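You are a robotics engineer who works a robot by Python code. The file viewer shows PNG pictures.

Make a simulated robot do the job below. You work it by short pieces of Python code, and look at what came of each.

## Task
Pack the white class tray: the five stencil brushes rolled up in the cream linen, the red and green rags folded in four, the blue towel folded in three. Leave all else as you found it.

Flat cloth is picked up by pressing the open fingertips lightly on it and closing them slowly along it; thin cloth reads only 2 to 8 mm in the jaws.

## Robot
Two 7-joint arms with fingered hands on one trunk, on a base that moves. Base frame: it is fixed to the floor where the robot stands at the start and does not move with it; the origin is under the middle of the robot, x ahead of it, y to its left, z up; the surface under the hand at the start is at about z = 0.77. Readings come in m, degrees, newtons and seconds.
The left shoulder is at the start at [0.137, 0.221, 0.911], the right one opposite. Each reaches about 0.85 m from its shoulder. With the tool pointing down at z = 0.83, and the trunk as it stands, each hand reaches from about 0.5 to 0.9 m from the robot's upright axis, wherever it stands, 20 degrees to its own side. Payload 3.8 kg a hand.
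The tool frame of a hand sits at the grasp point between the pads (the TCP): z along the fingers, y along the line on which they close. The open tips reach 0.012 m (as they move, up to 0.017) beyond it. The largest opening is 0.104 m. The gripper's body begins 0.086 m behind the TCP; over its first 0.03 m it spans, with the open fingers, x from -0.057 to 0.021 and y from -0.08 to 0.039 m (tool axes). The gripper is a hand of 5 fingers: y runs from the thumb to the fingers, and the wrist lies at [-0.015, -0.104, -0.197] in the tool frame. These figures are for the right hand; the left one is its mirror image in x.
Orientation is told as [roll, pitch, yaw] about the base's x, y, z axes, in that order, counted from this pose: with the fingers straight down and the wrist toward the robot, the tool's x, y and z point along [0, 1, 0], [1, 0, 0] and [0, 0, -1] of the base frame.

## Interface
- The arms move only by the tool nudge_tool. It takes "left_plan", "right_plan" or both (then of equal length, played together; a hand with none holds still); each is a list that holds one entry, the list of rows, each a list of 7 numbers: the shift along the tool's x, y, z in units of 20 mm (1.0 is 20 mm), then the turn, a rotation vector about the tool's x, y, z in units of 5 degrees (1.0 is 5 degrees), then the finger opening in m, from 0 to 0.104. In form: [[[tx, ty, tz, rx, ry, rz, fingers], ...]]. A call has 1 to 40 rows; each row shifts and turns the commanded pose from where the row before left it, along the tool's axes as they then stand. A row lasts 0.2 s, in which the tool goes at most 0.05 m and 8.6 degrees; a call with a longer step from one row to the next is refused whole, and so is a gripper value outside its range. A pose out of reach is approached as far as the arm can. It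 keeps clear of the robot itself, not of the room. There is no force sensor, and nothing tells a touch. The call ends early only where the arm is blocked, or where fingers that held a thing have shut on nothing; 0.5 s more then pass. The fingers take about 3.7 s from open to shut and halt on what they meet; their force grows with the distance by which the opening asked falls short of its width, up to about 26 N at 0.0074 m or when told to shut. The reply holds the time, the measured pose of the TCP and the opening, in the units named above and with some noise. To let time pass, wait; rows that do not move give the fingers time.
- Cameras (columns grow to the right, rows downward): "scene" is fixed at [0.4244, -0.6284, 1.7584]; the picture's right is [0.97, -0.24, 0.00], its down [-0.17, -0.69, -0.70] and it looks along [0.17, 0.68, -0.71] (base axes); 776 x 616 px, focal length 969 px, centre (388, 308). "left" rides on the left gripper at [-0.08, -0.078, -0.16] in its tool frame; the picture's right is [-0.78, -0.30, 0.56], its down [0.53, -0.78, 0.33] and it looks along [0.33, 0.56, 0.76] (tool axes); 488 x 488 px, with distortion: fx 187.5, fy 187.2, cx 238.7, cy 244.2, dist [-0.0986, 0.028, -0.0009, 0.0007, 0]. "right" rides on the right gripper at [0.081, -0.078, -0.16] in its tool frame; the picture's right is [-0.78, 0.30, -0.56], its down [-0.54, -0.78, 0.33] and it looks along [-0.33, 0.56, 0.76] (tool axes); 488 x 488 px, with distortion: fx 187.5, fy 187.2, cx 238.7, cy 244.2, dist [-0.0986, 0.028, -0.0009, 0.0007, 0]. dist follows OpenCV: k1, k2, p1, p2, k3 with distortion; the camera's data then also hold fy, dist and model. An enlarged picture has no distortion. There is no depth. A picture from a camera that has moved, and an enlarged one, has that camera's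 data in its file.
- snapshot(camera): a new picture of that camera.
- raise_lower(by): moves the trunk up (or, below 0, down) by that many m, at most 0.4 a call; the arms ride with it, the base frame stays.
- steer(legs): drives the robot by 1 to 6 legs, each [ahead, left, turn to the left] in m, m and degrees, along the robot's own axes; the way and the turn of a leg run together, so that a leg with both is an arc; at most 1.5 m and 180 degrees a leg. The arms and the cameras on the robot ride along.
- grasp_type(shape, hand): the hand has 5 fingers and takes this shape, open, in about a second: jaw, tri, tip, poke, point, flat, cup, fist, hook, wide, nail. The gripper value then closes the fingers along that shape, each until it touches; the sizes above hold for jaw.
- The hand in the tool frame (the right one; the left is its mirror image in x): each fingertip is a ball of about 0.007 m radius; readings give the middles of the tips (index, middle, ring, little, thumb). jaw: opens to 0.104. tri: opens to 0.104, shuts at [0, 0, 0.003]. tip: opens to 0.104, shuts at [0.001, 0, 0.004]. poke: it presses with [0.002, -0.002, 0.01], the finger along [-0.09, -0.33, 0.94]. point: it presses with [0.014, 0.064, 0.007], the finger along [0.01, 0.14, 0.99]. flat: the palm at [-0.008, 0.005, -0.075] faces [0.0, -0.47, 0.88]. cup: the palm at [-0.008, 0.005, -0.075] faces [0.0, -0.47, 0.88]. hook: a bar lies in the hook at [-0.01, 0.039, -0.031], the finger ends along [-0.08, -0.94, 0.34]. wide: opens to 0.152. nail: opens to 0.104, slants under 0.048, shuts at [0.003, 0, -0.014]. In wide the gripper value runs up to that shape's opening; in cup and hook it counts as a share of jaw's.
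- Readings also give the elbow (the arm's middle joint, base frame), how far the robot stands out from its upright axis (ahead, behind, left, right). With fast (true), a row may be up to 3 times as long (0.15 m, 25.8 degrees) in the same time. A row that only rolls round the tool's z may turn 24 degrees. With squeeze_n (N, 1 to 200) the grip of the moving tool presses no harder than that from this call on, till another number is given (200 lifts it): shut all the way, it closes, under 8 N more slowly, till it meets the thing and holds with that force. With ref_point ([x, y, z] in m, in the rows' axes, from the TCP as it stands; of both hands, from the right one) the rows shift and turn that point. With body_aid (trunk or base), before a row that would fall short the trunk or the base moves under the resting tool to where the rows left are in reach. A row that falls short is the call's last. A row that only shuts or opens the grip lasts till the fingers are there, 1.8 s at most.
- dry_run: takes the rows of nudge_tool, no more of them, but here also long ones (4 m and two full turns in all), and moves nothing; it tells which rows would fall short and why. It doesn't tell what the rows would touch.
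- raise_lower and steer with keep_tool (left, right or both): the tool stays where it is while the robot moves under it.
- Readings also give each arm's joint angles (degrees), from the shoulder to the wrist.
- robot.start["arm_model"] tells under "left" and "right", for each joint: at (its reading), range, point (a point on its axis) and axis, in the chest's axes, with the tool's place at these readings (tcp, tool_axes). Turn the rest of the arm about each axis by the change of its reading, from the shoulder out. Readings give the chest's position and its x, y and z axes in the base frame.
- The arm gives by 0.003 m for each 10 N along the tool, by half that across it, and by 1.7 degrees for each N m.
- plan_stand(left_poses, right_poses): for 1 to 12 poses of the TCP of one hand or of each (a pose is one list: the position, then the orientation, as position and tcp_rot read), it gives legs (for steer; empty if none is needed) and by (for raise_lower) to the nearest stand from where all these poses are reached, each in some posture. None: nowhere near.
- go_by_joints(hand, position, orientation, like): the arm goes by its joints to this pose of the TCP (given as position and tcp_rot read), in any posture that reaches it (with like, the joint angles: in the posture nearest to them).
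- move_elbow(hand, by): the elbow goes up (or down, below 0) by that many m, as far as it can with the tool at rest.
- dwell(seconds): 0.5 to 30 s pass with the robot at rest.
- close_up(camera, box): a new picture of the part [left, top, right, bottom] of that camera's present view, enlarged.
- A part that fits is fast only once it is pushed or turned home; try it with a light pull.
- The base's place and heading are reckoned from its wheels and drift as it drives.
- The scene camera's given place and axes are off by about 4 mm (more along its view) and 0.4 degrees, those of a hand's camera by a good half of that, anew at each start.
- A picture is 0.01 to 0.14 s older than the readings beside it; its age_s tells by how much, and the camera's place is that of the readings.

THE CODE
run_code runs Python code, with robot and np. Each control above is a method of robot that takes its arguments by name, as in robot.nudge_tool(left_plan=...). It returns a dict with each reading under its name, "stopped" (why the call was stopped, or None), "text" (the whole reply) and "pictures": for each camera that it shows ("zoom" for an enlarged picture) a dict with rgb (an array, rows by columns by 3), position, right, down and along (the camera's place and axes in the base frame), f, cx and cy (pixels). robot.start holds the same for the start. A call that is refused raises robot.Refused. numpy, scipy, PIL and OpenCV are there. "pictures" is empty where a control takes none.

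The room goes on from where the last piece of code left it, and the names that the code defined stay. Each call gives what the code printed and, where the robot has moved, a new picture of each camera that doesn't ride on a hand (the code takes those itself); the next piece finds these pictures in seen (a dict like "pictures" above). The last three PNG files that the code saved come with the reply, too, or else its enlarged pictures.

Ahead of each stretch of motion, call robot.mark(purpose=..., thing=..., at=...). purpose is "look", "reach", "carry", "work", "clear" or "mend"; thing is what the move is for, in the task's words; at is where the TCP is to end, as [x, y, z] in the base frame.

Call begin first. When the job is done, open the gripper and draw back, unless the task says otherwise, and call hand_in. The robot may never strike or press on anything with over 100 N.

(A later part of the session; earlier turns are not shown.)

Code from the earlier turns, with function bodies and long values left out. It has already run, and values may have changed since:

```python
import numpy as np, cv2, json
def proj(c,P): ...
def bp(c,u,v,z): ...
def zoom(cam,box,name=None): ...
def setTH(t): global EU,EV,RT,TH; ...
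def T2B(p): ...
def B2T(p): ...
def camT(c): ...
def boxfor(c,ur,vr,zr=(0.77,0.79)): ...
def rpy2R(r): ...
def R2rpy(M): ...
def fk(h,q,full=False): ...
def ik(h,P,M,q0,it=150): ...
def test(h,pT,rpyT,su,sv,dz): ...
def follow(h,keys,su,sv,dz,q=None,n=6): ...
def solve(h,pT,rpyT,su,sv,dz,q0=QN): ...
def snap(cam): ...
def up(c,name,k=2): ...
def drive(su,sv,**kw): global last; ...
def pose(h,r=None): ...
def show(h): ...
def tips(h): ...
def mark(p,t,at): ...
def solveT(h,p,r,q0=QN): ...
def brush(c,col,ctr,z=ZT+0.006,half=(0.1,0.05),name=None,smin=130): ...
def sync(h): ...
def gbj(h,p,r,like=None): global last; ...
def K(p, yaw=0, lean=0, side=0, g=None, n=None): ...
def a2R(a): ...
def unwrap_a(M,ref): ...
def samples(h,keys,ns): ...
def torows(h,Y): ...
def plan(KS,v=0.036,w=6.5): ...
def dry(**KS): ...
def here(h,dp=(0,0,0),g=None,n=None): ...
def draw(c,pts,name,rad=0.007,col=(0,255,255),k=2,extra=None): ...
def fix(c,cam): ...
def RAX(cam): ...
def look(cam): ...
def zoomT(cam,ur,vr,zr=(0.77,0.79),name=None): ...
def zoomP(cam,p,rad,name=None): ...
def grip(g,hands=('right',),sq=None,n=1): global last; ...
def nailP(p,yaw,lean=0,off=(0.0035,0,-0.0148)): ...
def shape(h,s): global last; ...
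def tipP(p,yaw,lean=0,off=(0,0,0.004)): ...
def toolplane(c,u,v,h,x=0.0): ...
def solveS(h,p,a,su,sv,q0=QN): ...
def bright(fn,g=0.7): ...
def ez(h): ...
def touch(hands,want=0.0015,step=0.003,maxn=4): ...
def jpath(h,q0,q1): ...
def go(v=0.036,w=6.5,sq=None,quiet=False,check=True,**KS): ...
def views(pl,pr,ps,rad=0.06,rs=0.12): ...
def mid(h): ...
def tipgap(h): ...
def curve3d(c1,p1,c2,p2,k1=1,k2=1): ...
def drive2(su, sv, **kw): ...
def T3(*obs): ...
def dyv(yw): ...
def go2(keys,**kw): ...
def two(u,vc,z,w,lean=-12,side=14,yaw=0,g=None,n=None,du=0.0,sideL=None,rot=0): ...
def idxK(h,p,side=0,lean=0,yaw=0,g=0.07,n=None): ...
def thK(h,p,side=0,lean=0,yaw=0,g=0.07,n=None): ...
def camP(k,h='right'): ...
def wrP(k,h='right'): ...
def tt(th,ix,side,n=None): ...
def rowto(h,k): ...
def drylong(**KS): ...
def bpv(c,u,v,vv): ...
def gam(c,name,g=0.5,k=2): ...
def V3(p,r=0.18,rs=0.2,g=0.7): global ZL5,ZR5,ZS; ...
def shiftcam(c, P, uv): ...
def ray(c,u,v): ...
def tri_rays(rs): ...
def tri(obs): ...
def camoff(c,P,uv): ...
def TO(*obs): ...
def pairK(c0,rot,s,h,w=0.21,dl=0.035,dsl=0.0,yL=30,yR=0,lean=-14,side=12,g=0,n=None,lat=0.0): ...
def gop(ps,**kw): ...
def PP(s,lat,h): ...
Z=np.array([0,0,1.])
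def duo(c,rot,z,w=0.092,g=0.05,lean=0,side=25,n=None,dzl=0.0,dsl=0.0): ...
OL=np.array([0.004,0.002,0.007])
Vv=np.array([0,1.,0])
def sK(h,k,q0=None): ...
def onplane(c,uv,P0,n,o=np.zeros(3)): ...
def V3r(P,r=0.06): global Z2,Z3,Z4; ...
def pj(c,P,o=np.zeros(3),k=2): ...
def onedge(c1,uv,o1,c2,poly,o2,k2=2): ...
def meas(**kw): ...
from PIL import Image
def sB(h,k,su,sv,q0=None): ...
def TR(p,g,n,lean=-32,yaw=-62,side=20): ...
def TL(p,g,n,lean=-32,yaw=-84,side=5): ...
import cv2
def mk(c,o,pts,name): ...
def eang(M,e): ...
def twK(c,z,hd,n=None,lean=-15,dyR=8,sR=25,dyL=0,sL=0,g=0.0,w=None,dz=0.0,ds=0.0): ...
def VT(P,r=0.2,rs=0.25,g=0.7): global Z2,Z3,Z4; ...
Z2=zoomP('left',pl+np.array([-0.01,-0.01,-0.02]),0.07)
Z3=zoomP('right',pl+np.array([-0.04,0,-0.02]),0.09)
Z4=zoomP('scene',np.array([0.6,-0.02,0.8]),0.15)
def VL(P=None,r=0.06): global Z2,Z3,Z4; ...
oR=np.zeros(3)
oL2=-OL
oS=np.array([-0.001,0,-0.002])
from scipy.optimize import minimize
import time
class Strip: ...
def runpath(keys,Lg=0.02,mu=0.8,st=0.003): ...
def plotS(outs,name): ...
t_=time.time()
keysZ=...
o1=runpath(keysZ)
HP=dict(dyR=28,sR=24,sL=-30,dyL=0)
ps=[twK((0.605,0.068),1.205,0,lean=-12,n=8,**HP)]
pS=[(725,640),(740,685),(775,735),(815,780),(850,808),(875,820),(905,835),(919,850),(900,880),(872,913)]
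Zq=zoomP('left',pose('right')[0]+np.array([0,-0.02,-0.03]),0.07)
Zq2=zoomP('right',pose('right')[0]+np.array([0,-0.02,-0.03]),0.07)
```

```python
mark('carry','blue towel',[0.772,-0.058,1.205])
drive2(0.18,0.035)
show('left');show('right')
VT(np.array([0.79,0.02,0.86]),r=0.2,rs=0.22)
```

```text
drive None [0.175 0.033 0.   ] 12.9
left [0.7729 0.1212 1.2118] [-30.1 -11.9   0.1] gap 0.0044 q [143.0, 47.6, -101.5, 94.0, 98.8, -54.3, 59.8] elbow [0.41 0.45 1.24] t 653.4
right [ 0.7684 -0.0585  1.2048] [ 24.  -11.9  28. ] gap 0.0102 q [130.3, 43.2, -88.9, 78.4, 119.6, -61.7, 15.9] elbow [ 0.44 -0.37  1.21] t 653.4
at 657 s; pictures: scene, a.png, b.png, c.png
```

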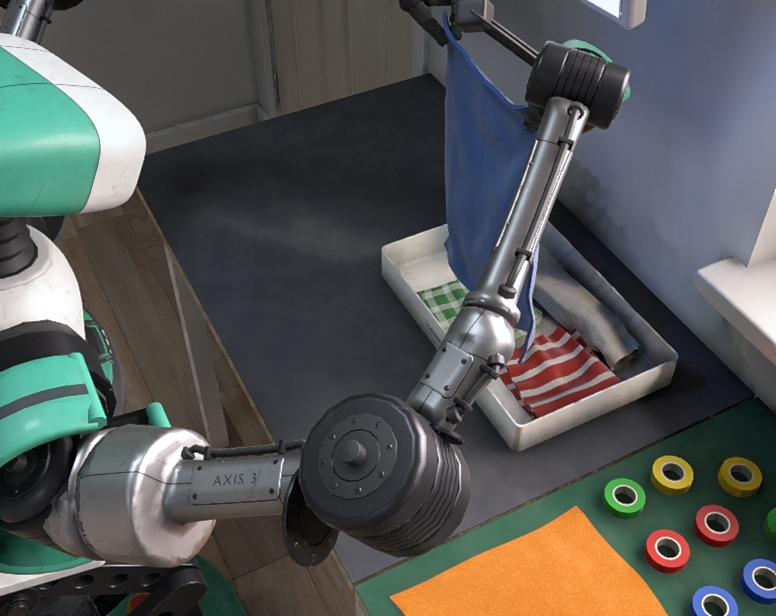

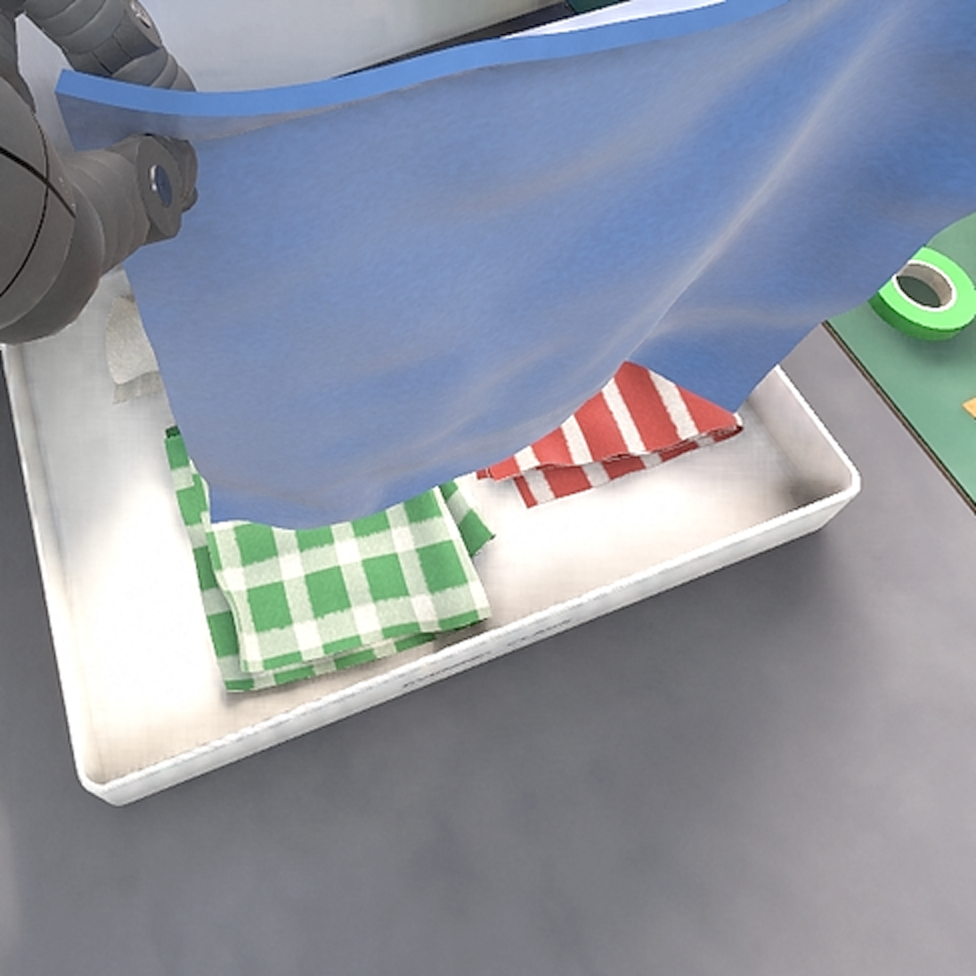

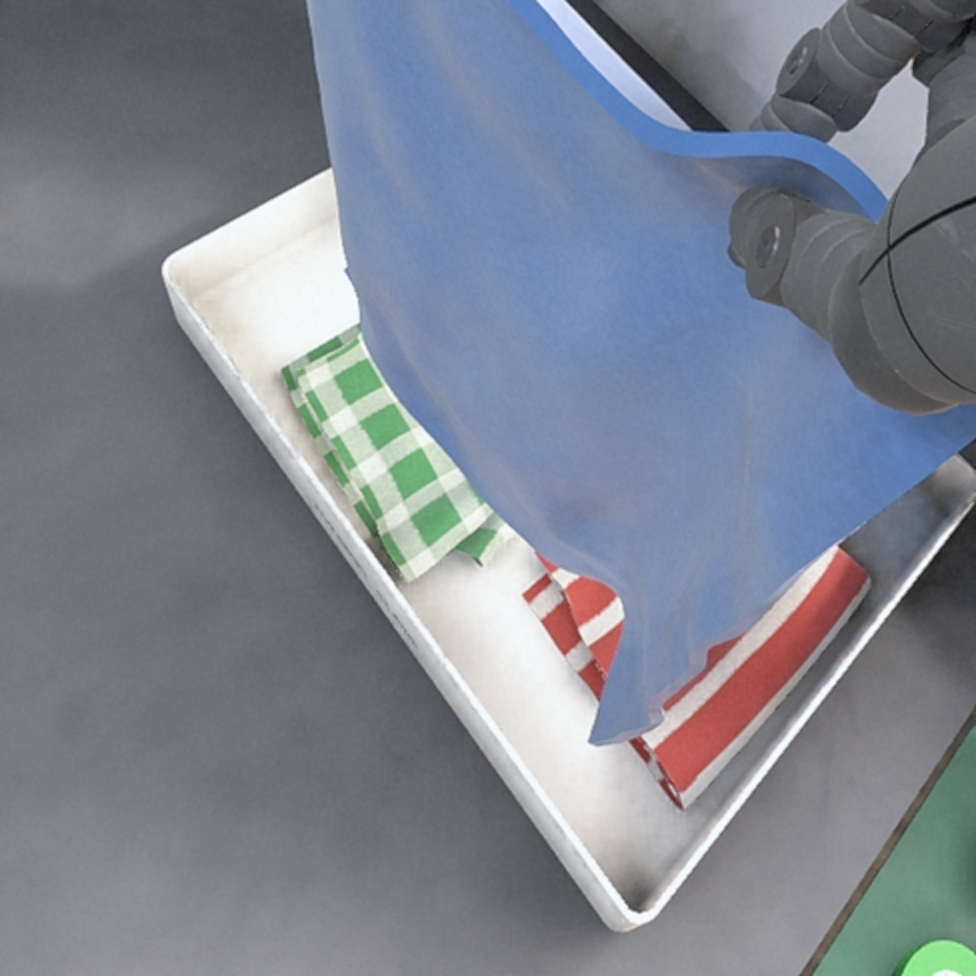

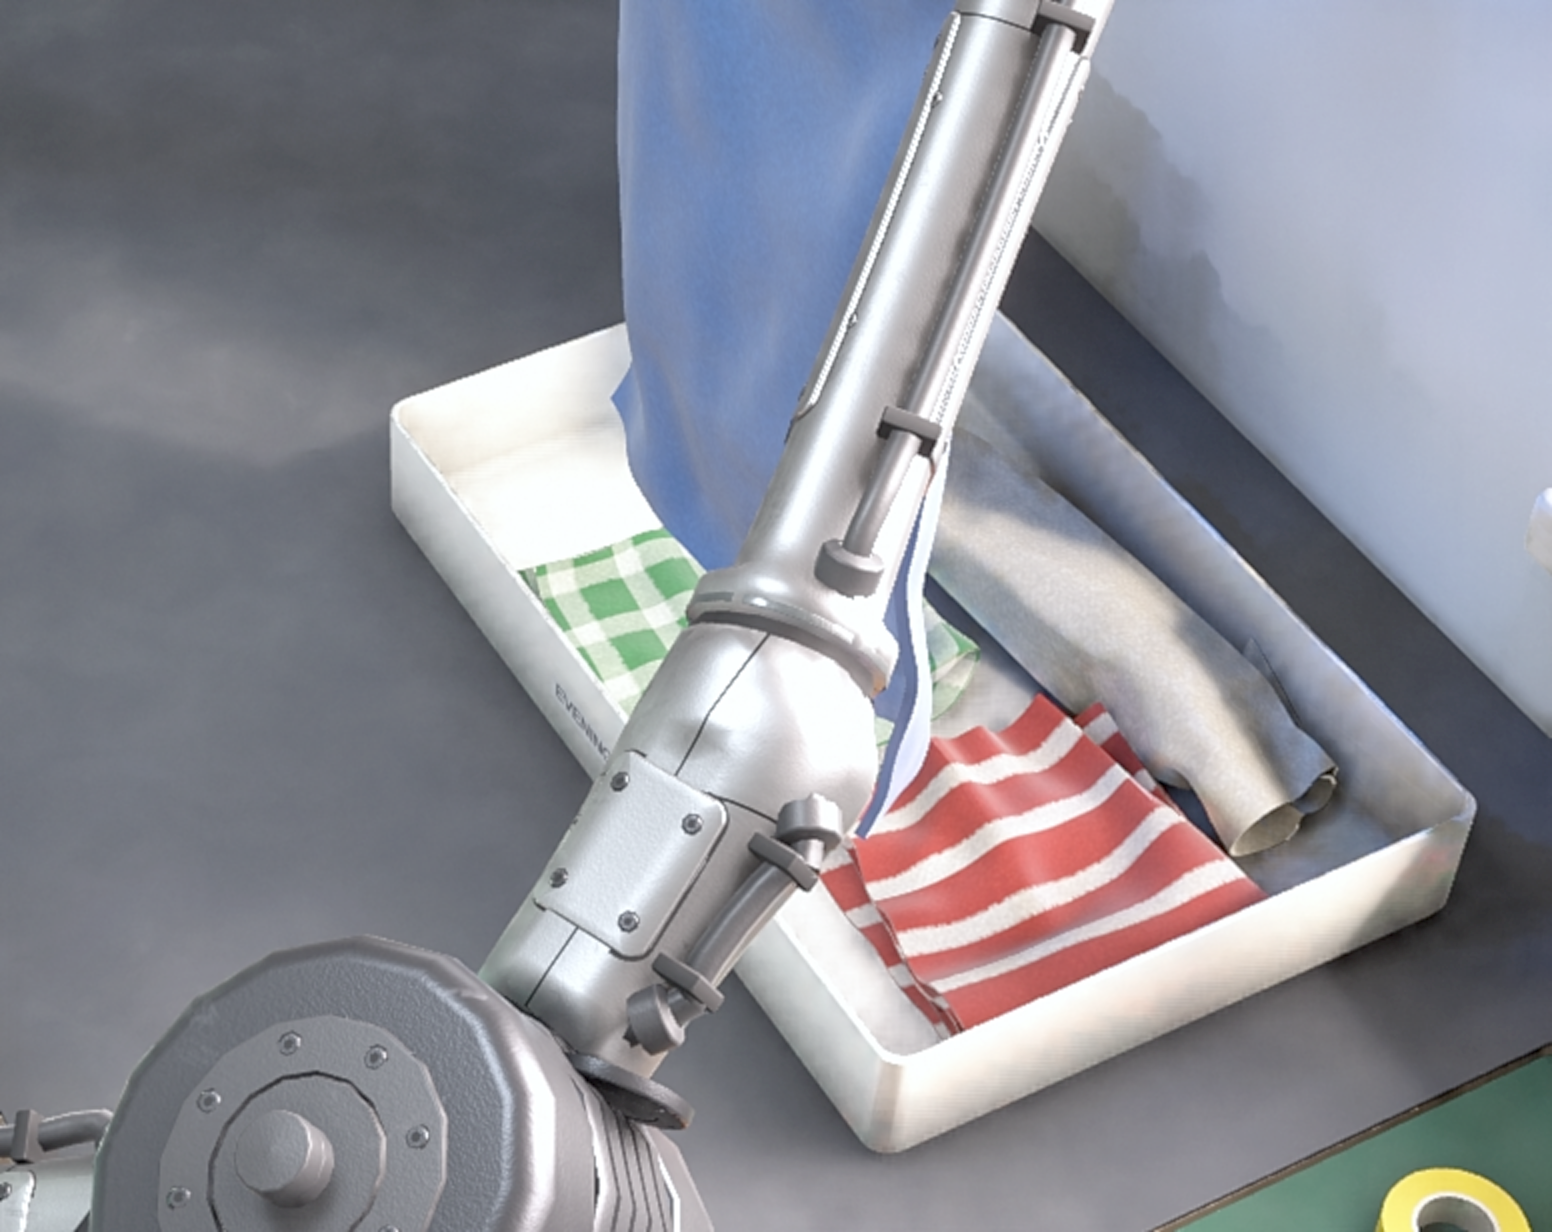

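```python
print('rim FL',TO((Z2,(88,787),oL2),(Z3,(165,266),oR)),TO((Z2,(88,787),oL2),(Z3,(165,266),oR),(Z4,(396,406),oS)))
print('rim FR',TO((Z2,(858,487),oL2),(Z3,(637,917),oR)),TO((Z2,(858,487),oL2),(Z3,(637,917),oR),(Z4,(893,1058),oS)))
print('BL',TO((Z2,(211,522),oL2),(Z3,(345,270),oR)),TO((Z2,(211,522),oL2),(Z3,(345,270),oR),(Z4,(611,399),oS)))
print('BR',TO((Z2,(734,414),oL2),(Z3,(588,742),oR)),TO((Z2,(734,414),oL2),(Z3,(588,742),oR),(Z4,(858,836),oS)))
print('red b',TO((Z2,(528,507),oL2),(Z3,(522,597),oR)),'green',TO((Z2,(490,617),oL2),(Z3,(408,583),oR)))
keysZ=[(0.770,1.128,-10),(0.797,1.112,-10),(0.845,1.072,-10),(0.874,1.02,-10),(0.85,0.985,-10),(0.795,0.945,-10),(0.766,0.897,-10),(0.785,0.868,0),(0.83,0.846,5),(0.858,0.83,10)]
plotS([runpath(keysZ,Lg=lg,mu=mu) for lg,mu in [(0.016,0.8),(0.02,0.5),(0.025,0.8)]],'a.png')
```

```text
rim FL (array([0.7299, 0.2174, 0.8252]), array([0.0009, 0.0009])) (array([0.7313, 0.2158, 0.8273]), array([0.0015, 0.0026, 0.0037]))
rim FR (array([ 0.7307, -0.1401,  0.8292]), array([0.0001, 0.0001])) (array([ 0.7329, -0.1428,  0.8229]), array([0.0014, 0.0026, 0.0032]))
BL (array([0.7855, 0.1364, 0.8813]), array([0.0062, 0.0062])) (array([0.7872, 0.1381, 0.8721]), array([0.0072, 0.0059, 0.002 ]))
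BR (array([ 0.7512, -0.085 ,  0.8885]), array([0.0086, 0.0086])) (array([ 0.7533, -0.0886,  0.8723]), array([0.0103, 0.0085, 0.0028]))
red b (array([ 0.777 , -0.0146,  0.7784]), array([0.0015, 0.0015])) green (array([0.7413, 0.0263, 0.78  ]), array([0.001, 0.001]))
at 657 s; pictures: none, as the robot has not moved
```

```python
outs=[runpath(keysZ,Lg=lg,mu=mu) for lg,mu in [(0.016,0.8),(0.02,0.5),(0.025,0.8)]]
plotS(outs,'b.png');Image.open('b.png').resize((1400,600),Image.LANCZOS).save('b.png')
for o in outs: print('hem',o[-1][-1].round(3),'min/max',o[-1][6:,0].min().round(3),o[-1][12:,0].max().round(3),'bulge',max(P[10:,0].max() for P in o).round(3),min(P[:,0].min() for P in o).round(3))
```

```text
hem [0.77  0.787] min/max 0.77 0.883 bulge 0.904 0.75
hem [0.769 0.787] min/max 0.769 0.88 bulge 0.905 0.748
hem [0.769 0.787] min/max 0.769 0.881 bulge 0.907 0.75
at 657 s; pictures: b.png
```

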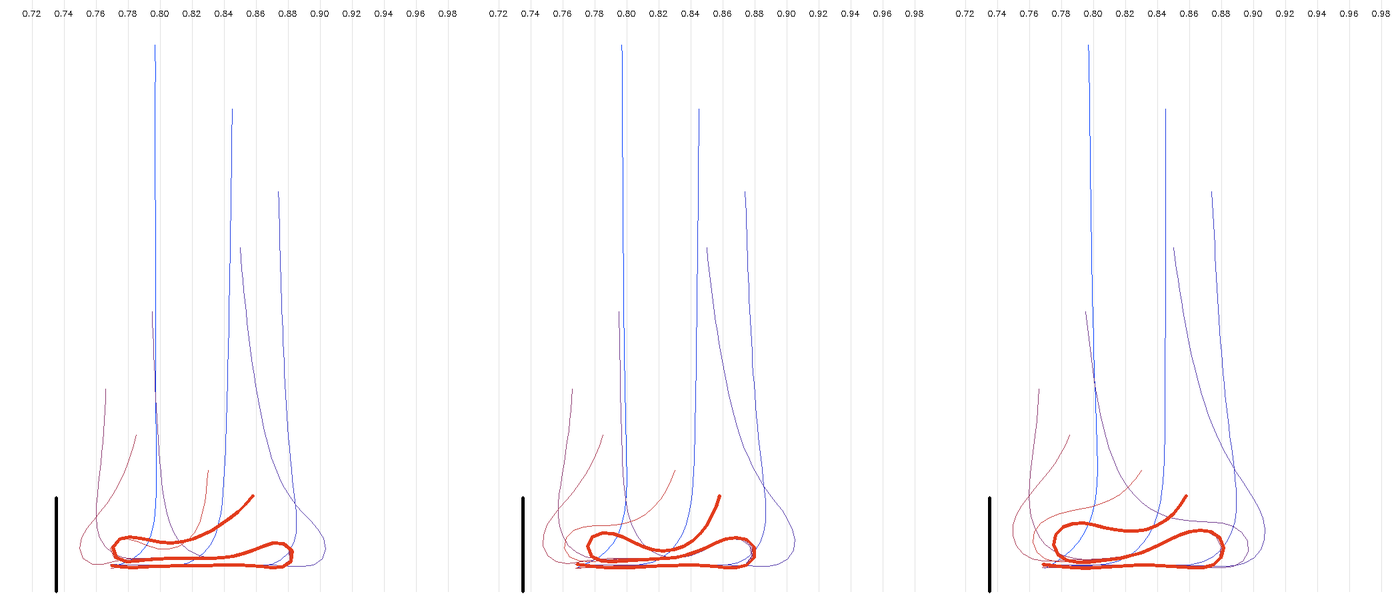

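```python
VC=0.031
def ZK(u,z,lean=-10,n=None,**kw):
    d=dict(HP);d.update(kw);return twK((u,VC),z,0,lean=lean,n=n,**d)
ps=[ZK(0.764,1.138,n=6),ZK(0.775,1.117,n=3),ZK(0.802,1.102,n=3),ZK(0.845,1.066,n=5)]
mark('work','blue towel (first third)',ps[-1][1]['p'])
gop(ps,sq=16)
VT(np.array([0.80,0.01,0.81]),r=0.17,rs=0.2)
```

```text
left [0.8481 0.1227 1.0731] [-29.9 -10.2   0.1] gap 0.0044 q [127.2, 44.0, -106.4, 88.0, 91.1, -39.8, 57.9] elbow [0.46 0.43 1.19] t 661.5
   err mm [-0.9  0.2  0.1] rows 17
right [ 0.8441 -0.058   1.0662] [ 23.9 -10.   28. ] gap 0.0102 q [114.3, 37.6, -90.2, 68.8, 117.7, -52.5, 4.1] elbow [ 0.48 -0.35  1.15] t 661.5
   err mm [-0.9  0.5  0.2] rows 17
at 662 s; pictures: scene, a.png, b.png, c.png
```

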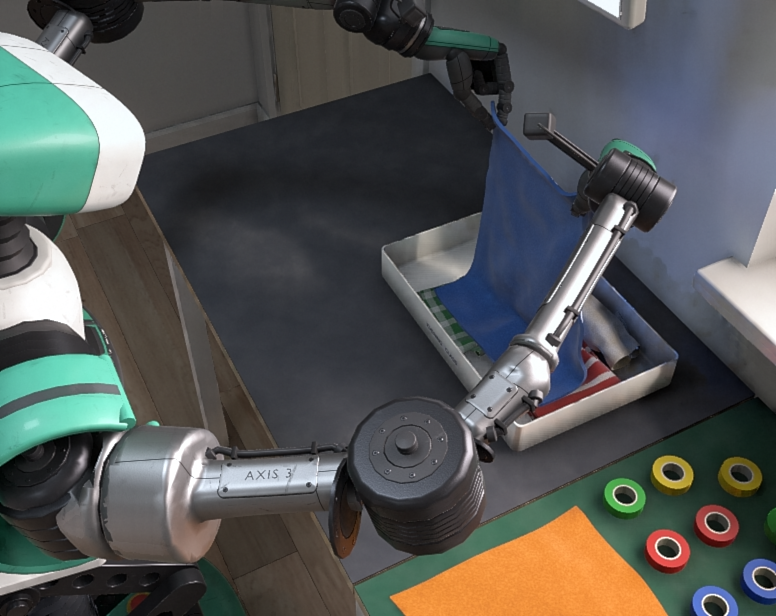

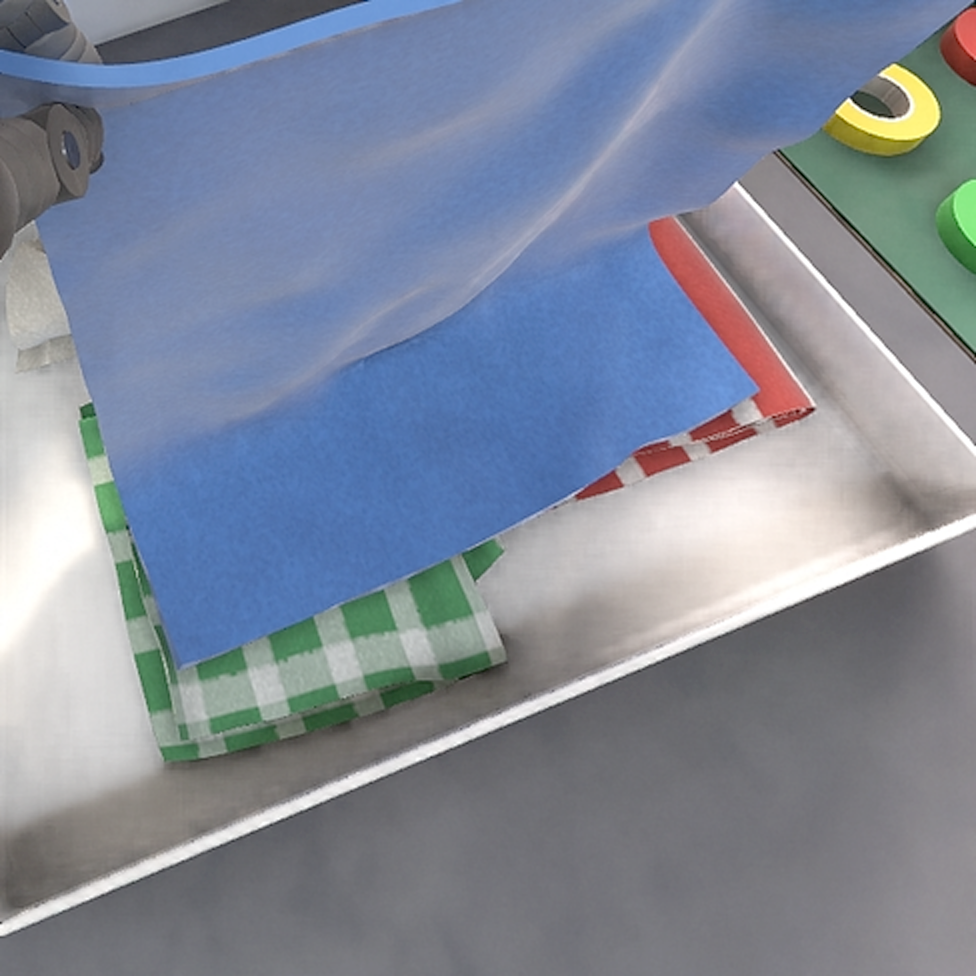

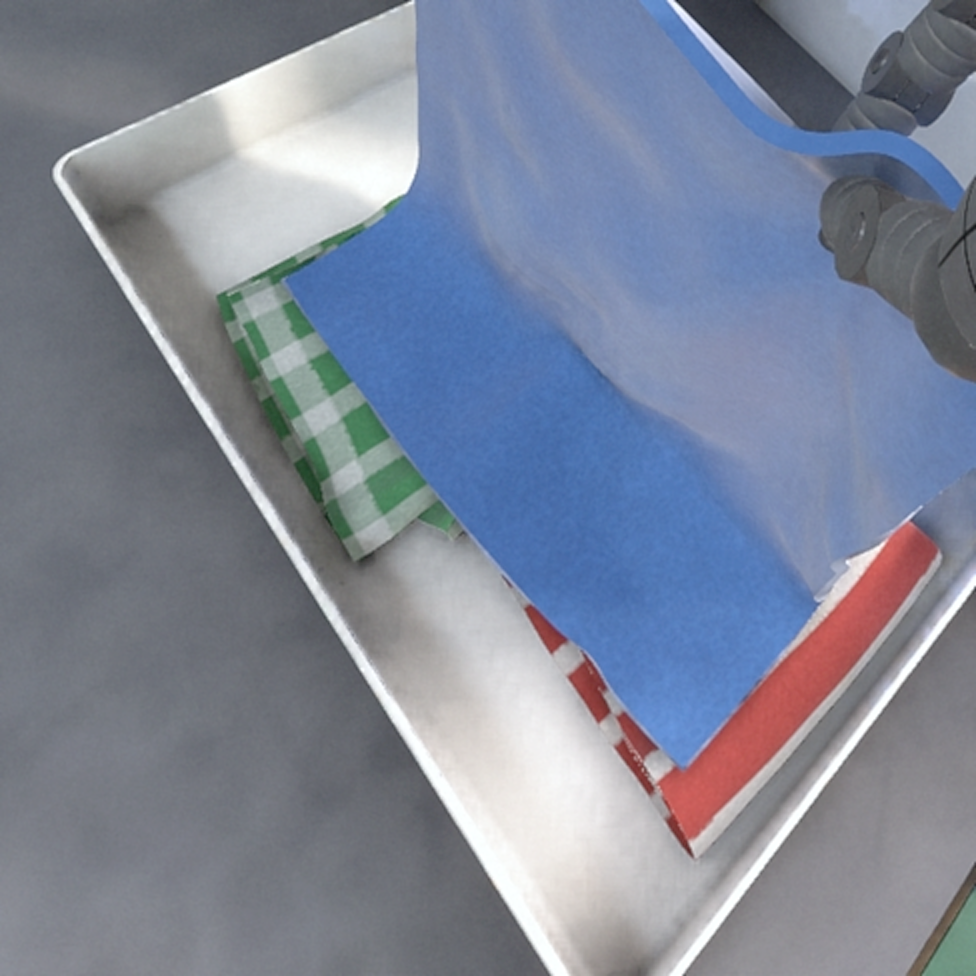

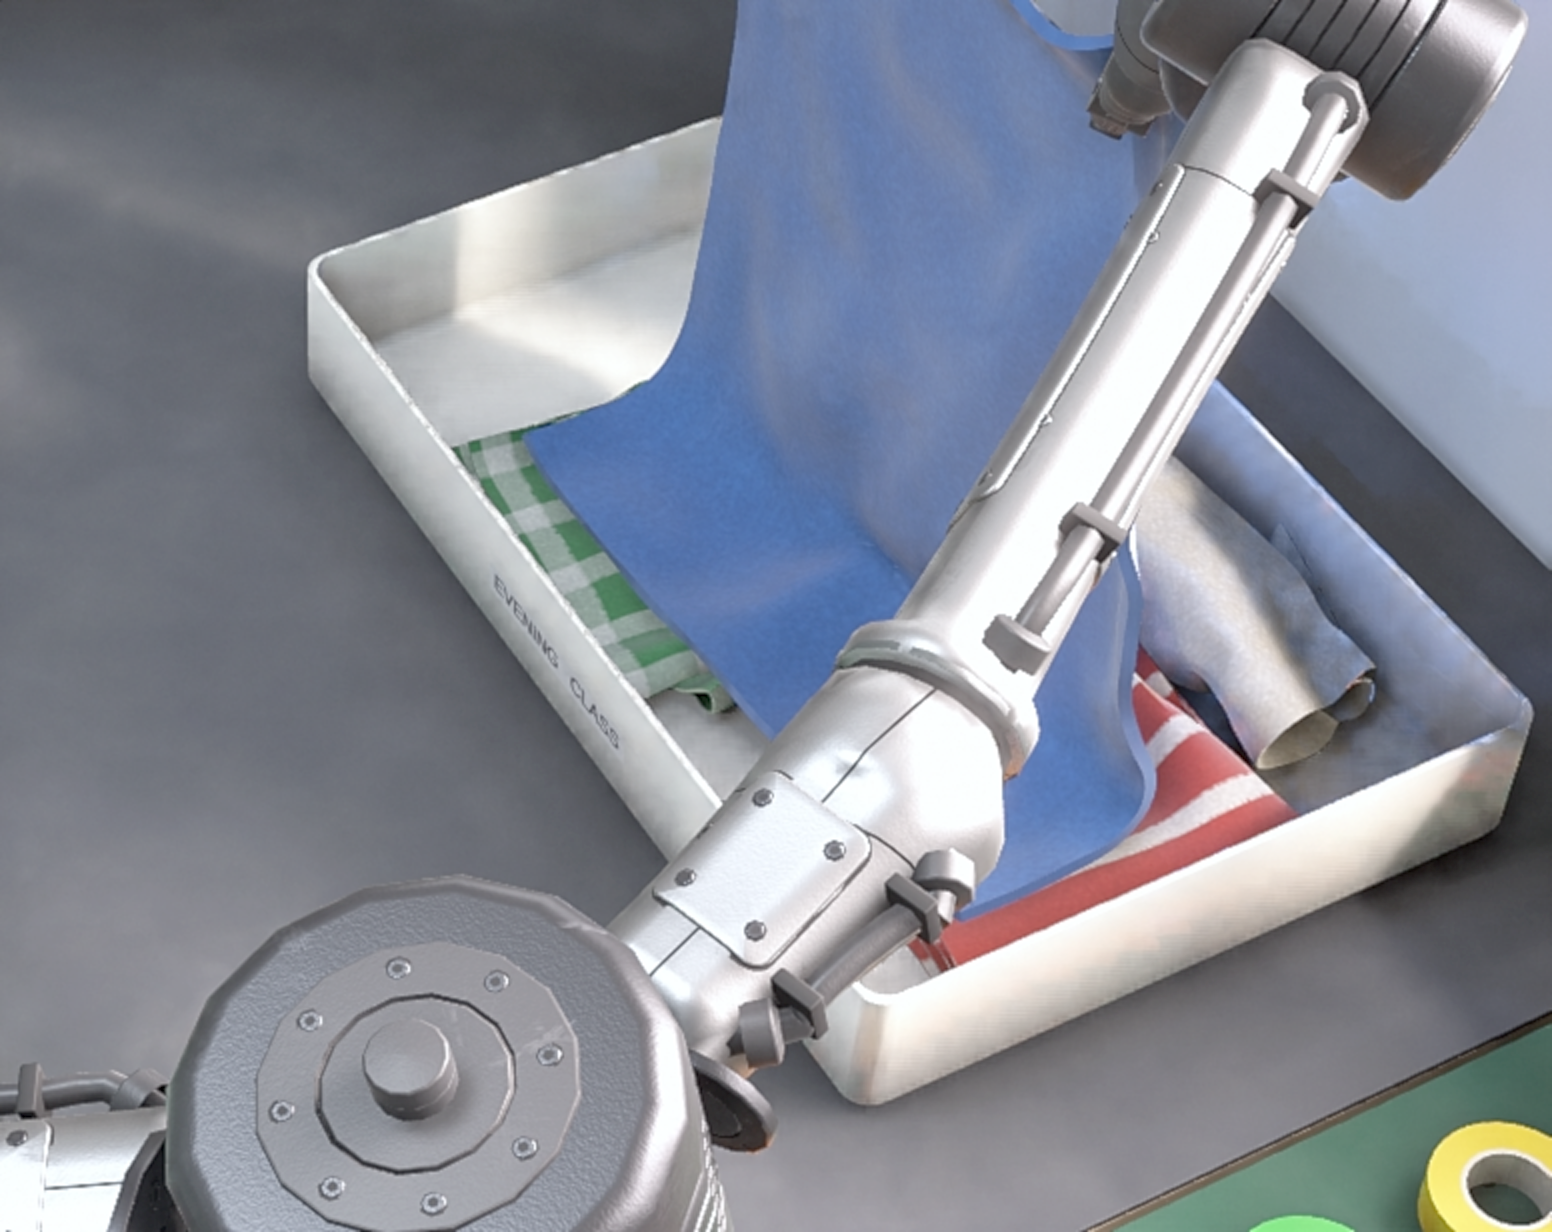

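```python
print('BL',TO((Z2,(178,667),oL2),(Z3,(284,281),oR)),TO((Z2,(178,667),oL2),(Z3,(284,281),oR),(Z4,(525,432),oS)))
print('BR',TO((Z2,(758,392),oL2),(Z3,(681,770),oR)),TO((Z2,(758,392),oL2),(Z3,(681,770),oR),(Z4,(957,917),oS)))
# side edges, to get the laid length
pS=[(525,432),(570,418),(620,397),(660,372),(682,335),(697,270),(712,170),(735,30)]
El=[onedge(Z2,uv,oL2,Z4,pS,oS)[0] for uv in [(178,667),(155,600),(130,530),(112,470),(95,410),(75,345),(55,280),(38,225)]]
El=np.array(El);print(El.round(3));top=pose('left')[0]-OL+np.array([0,0.016,0]);print('left len to pinch',np.linalg.norm(np.diff(np.vstack([El,top]),axis=0),axis=1).cumsum().round(3))
```

```text
BL (array([0.7738, 0.1384, 0.7939]), array([0.0003, 0.0003])) (array([0.7747, 0.1378, 0.7932]), array([0.0008, 0.0015, 0.0022]))
BR (array([ 0.7869, -0.1082,  0.8005]), array([0.0001, 0.0001])) (array([ 0.7882, -0.1106,  0.7943]), array([0.001 , 0.0024, 0.002 ]))
[[0.774 0.138 0.792]
 [0.796 0.14  0.788]
 [0.82  0.141 0.788]
 [0.839 0.141 0.803]
 [0.845 0.139 0.86 ]
 [0.848 0.138 0.918]
 [0.86  0.138 0.943]
 [0.877 0.138 0.947]]
left len to pinch [0.022 0.046 0.07  0.128 0.186 0.213 0.23  0.354]
at 662 s; pictures: none, as the robot has not moved
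```

```python
def ZK(u,z,lean=-10,n=None,hd=2.5,vc=None,**kw):
    d=dict(HP);d.update(kw);return twK((u,VC if vc is None else vc),z,hd,lean=lean,n=n,**d)
ps=[ZK(0.881,1.024,n=5),ZK(0.858,0.988,n=4),ZK(0.805,0.948,n=6),ZK(0.779,0.905,n=5)]
mark('work','blue towel (second third)',ps[-1][1]['p'])
gop(ps,sq=16)
VT(np.array([0.83,0.01,0.82]),r=0.16,rs=0.2)
```

```text
left [0.7785 0.123  0.9129] [-30.1 -10.2   2.2] gap 0.0044 q [117.3, 53.7, -115.9, 110.7, 47.9, -31.8, 95.8] elbow [0.44 0.47 1.14] t 666.8
   err mm [-0.6  0.5  0.9] rows 20
right [ 0.7822 -0.0577  0.9053] [24.2 -9.8 30.5] gap 0.0102 q [103.0, 49.7, -98.5, 90.7, 112.1, -33.4, 3.8] elbow [ 0.45 -0.39  1.1 ] t 666.8
   err mm [-0.7  0.7  0.3] rows 20
at 667 s; pictures: scene, a.png, b.png, c.png
```

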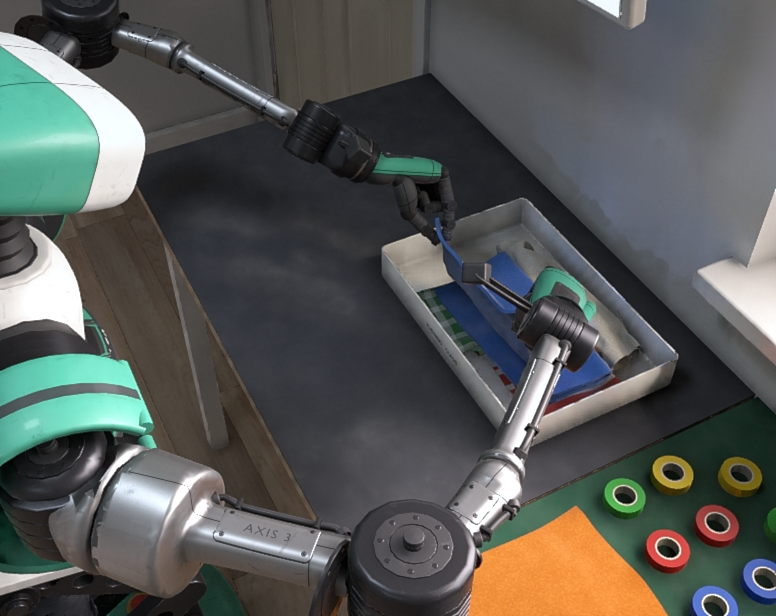

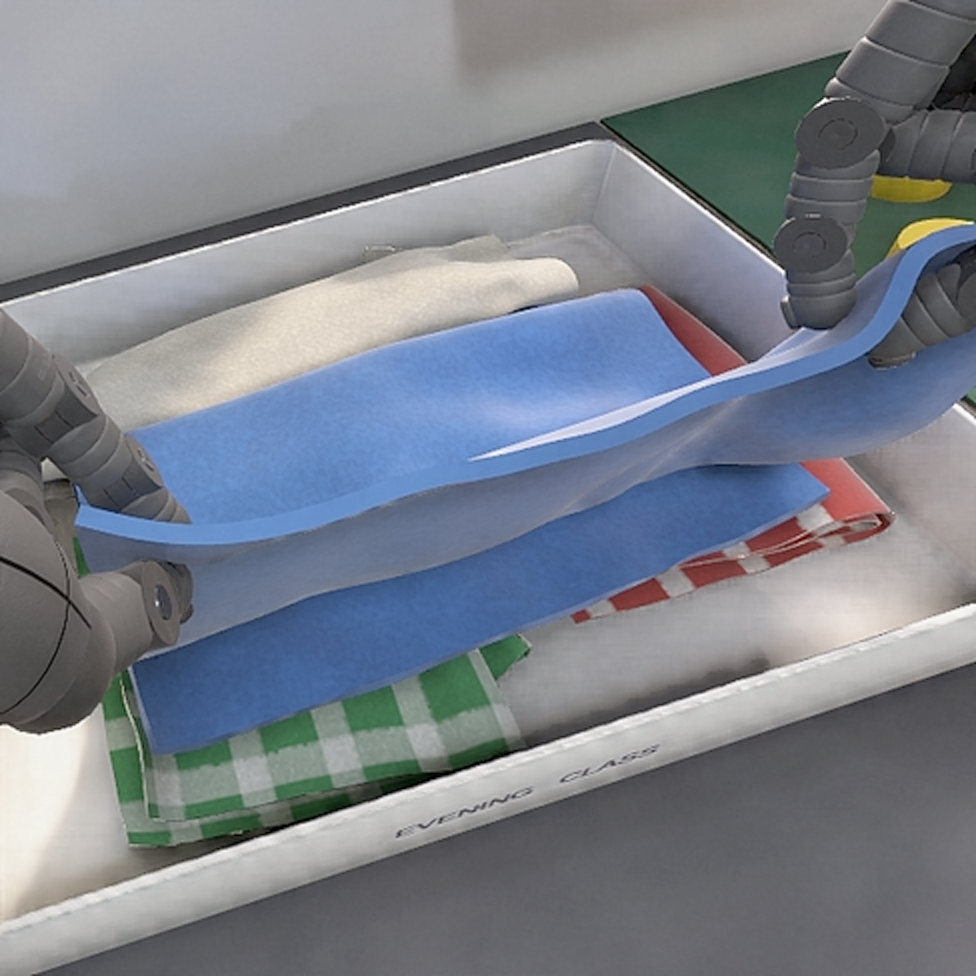

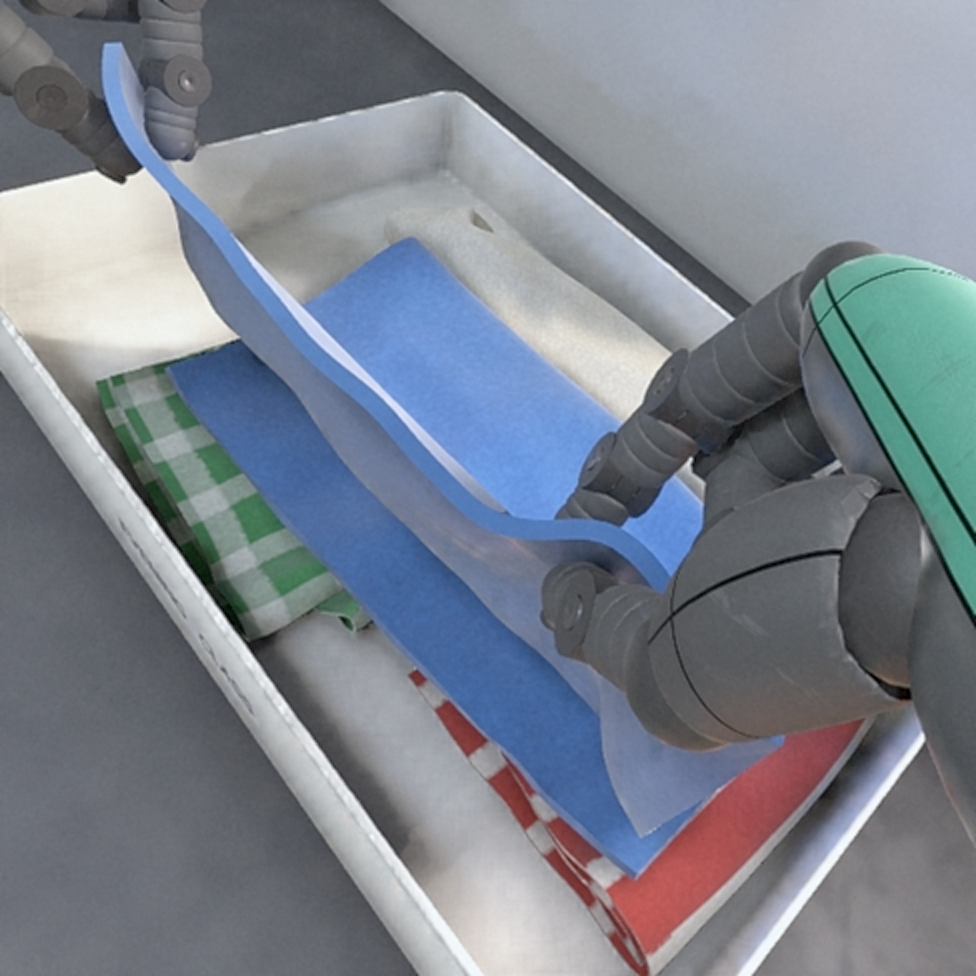

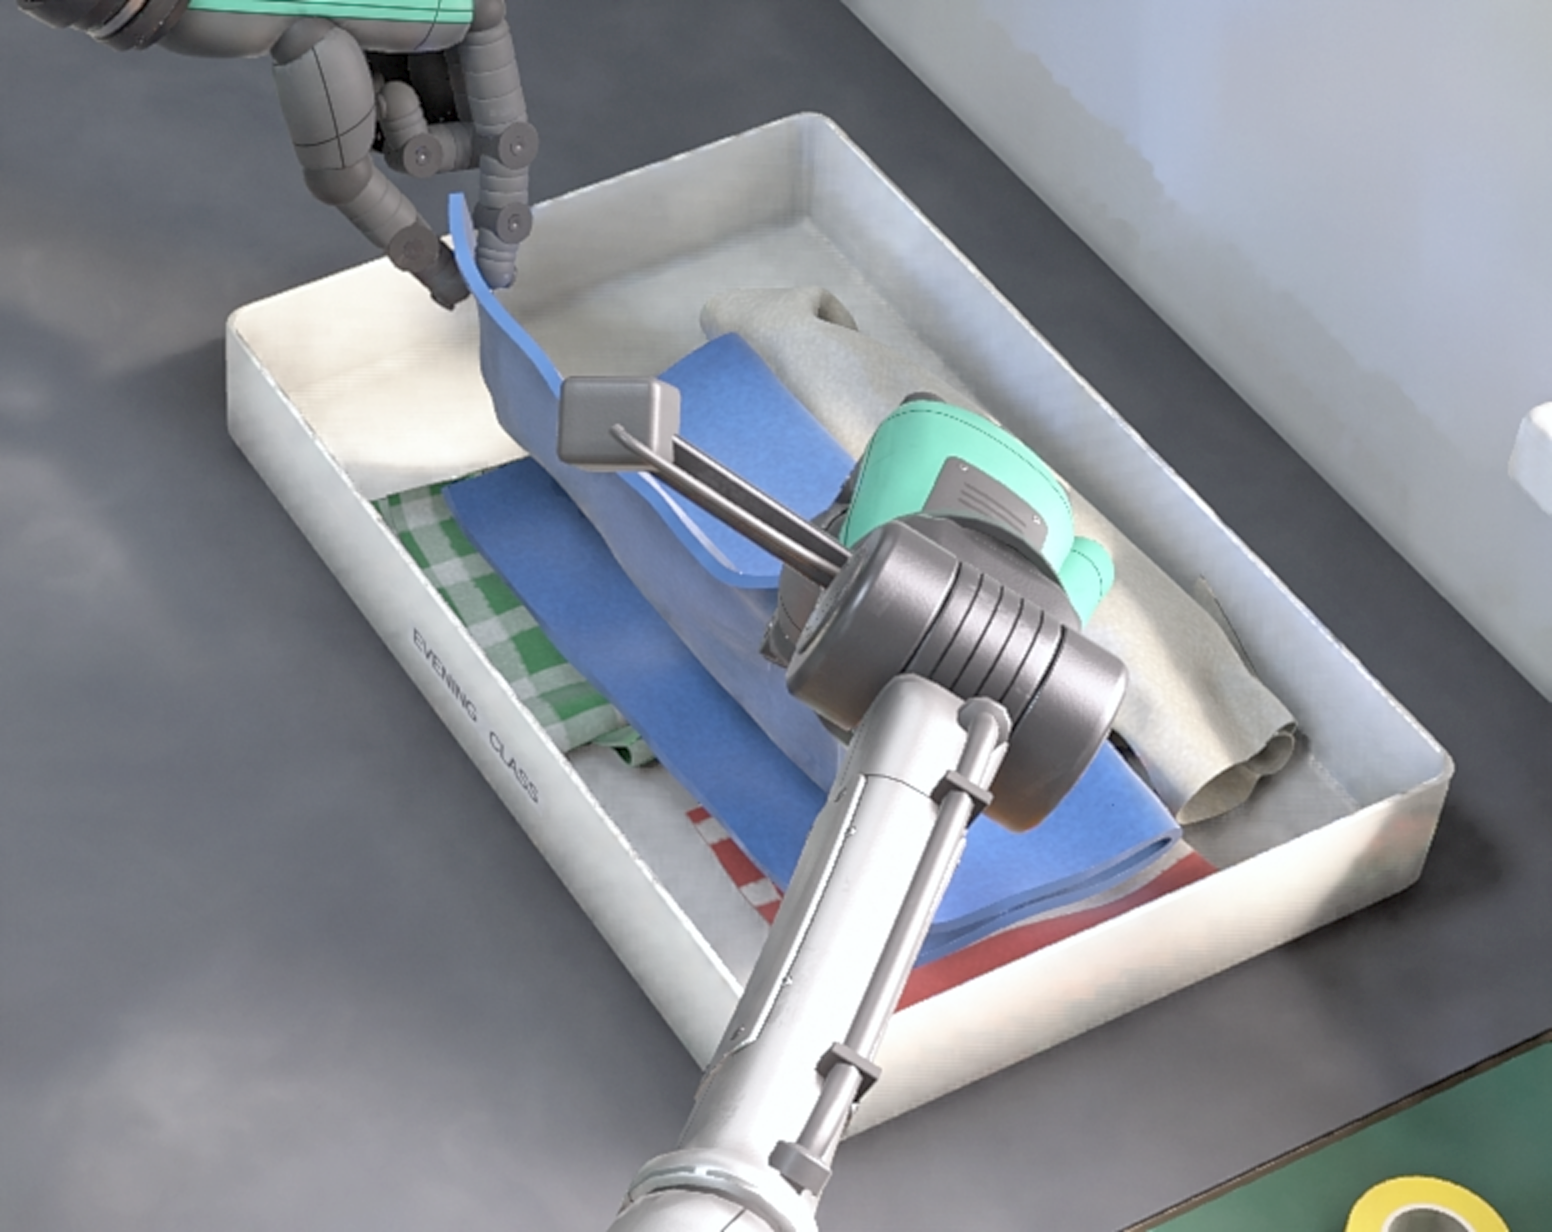

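```python
print('foldL',TO((Z3,(413,238),oR),(Z4,(735,333),oS)))
print('foldR',TO((Z2,(640,290),oL2),(Z4,(1178,832),oS)))
print('BL',TO((Z2,(152,757),oL2),(Z3,(167,368),oR),(Z4,(443,487),oS)))
print('BR',TO((Z2,(830,492),oL2),(Z3,(636,877),oR)))
print('Q',[onplane(Z3,(641,836),np.array([0,0,z]),Z).round(3) for z in (0.87,0.885,0.90)])
done=[(0.780,1.128,-10),(0.807,1.112,-10),(0.845,1.068,-10),(0.881,1.022,-10),(0.858,0.986,-10),(0.805,0.946,-10),(0.779,0.903,-10)]
rest=[(0.776,0.885,-8),(0.795,0.862,0),(0.84,0.840,5),(0.872,0.822,10)]
outs=[runpath(done+rest,Lg=lg,mu=0.8) for lg in (0.010,0.013,0.016)]
plotS(outs,'b.png');Image.open('b.png').crop((0,450,2100,900)).resize((1540,330),Image.LANCZOS).save('b.png')
for o in outs: print('hem',o[-1][-1].round(3),'near',o[-1][6:35,0].min().round(3),'far',o[-1][12:,0].max().round(3),'far before',o[5][12:,0].max().round(3))
```

```text
foldL (array([0.9267, 0.1842, 0.7641]), array([0.0009, 0.0009]))
foldR (array([ 0.8994, -0.1142,  0.8026]), array([0.0005, 0.0005]))
BL (array([0.775 , 0.139 , 0.7902]), array([0.0013, 0.0011, 0.0023]))
BR (array([ 0.7871, -0.1097,  0.7987]), array([0.0011, 0.0011]))
Q [array([ 0.766, -0.103,  0.87 ]), array([ 0.759, -0.103,  0.885]), array([ 0.753, -0.103,  0.9  ])]
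hem [0.784 0.787] near 0.786 far 0.894 far before 0.892
hem [0.78  0.787] near 0.791 far 0.901 far before 0.893
hem [0.781 0.787] near 0.783 far 0.892 far before 0.89
at 667 s; pictures: b.png
```

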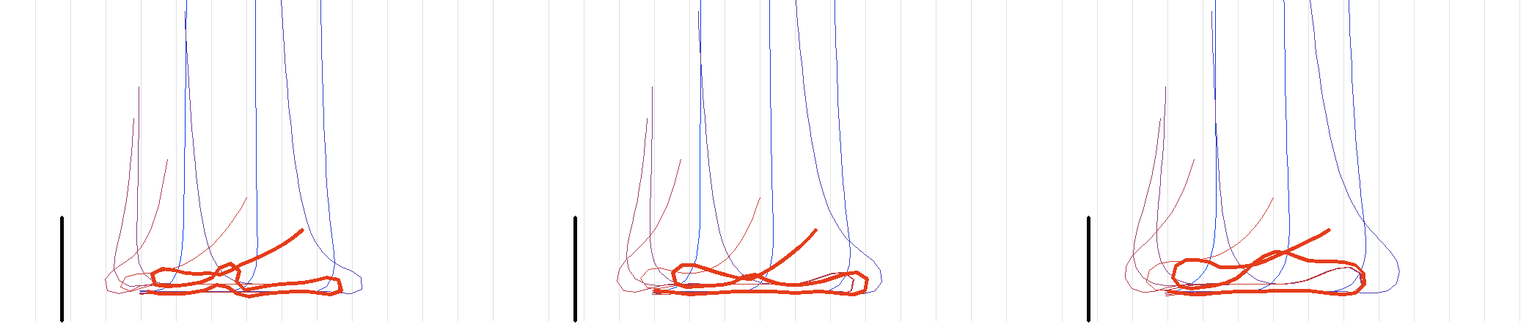

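```python
print('foldL',onplane(Z3,(413,238),np.array([0,0.139,0]),Vv).round(3))
ps=[ZK(0.777,0.888,lean=-8,n=3,dyR=32),ZK(0.795,0.865,lean=-3,n=3,dyR=36,sR=21,sL=-28),ZK(0.833,0.846,lean=2,n=4,dyR=40,sR=17,sL=-25),ZK(0.860,0.832,lean=6,n=4,dyR=40,sR=15,sL=-22)]
mark('work','blue towel (last third)',ps[-1][1]['p'])
gop(ps,sq=16)
VT(np.array([0.83,0.01,0.81]),r=0.16,rs=0.2)
```

```text
foldL [0.888 0.139 0.813]
left [0.8599 0.1225 0.8395] [-22.2   6.1   2.2] gap 0.0044 q [109.9, 30.9, -116.8, 72.6, 93.7, -35.2, 55.7] elbow [0.51 0.38 1.12] t 670.6
   err mm [-0.2  0.   0.5] rows 14
right [ 0.8627 -0.0568  0.832 ] [15.2  5.8 42.4] gap 0.0102 q [95.7, 15.2, -93.2, 34.3, 118.3, -60.4, -26.9] elbow [ 0.53 -0.24  1.07] t 670.6
   err mm [-1.2  1.6 -0. ] rows 14
at 671 s; pictures: scene, a.png, b.png, c.png
```

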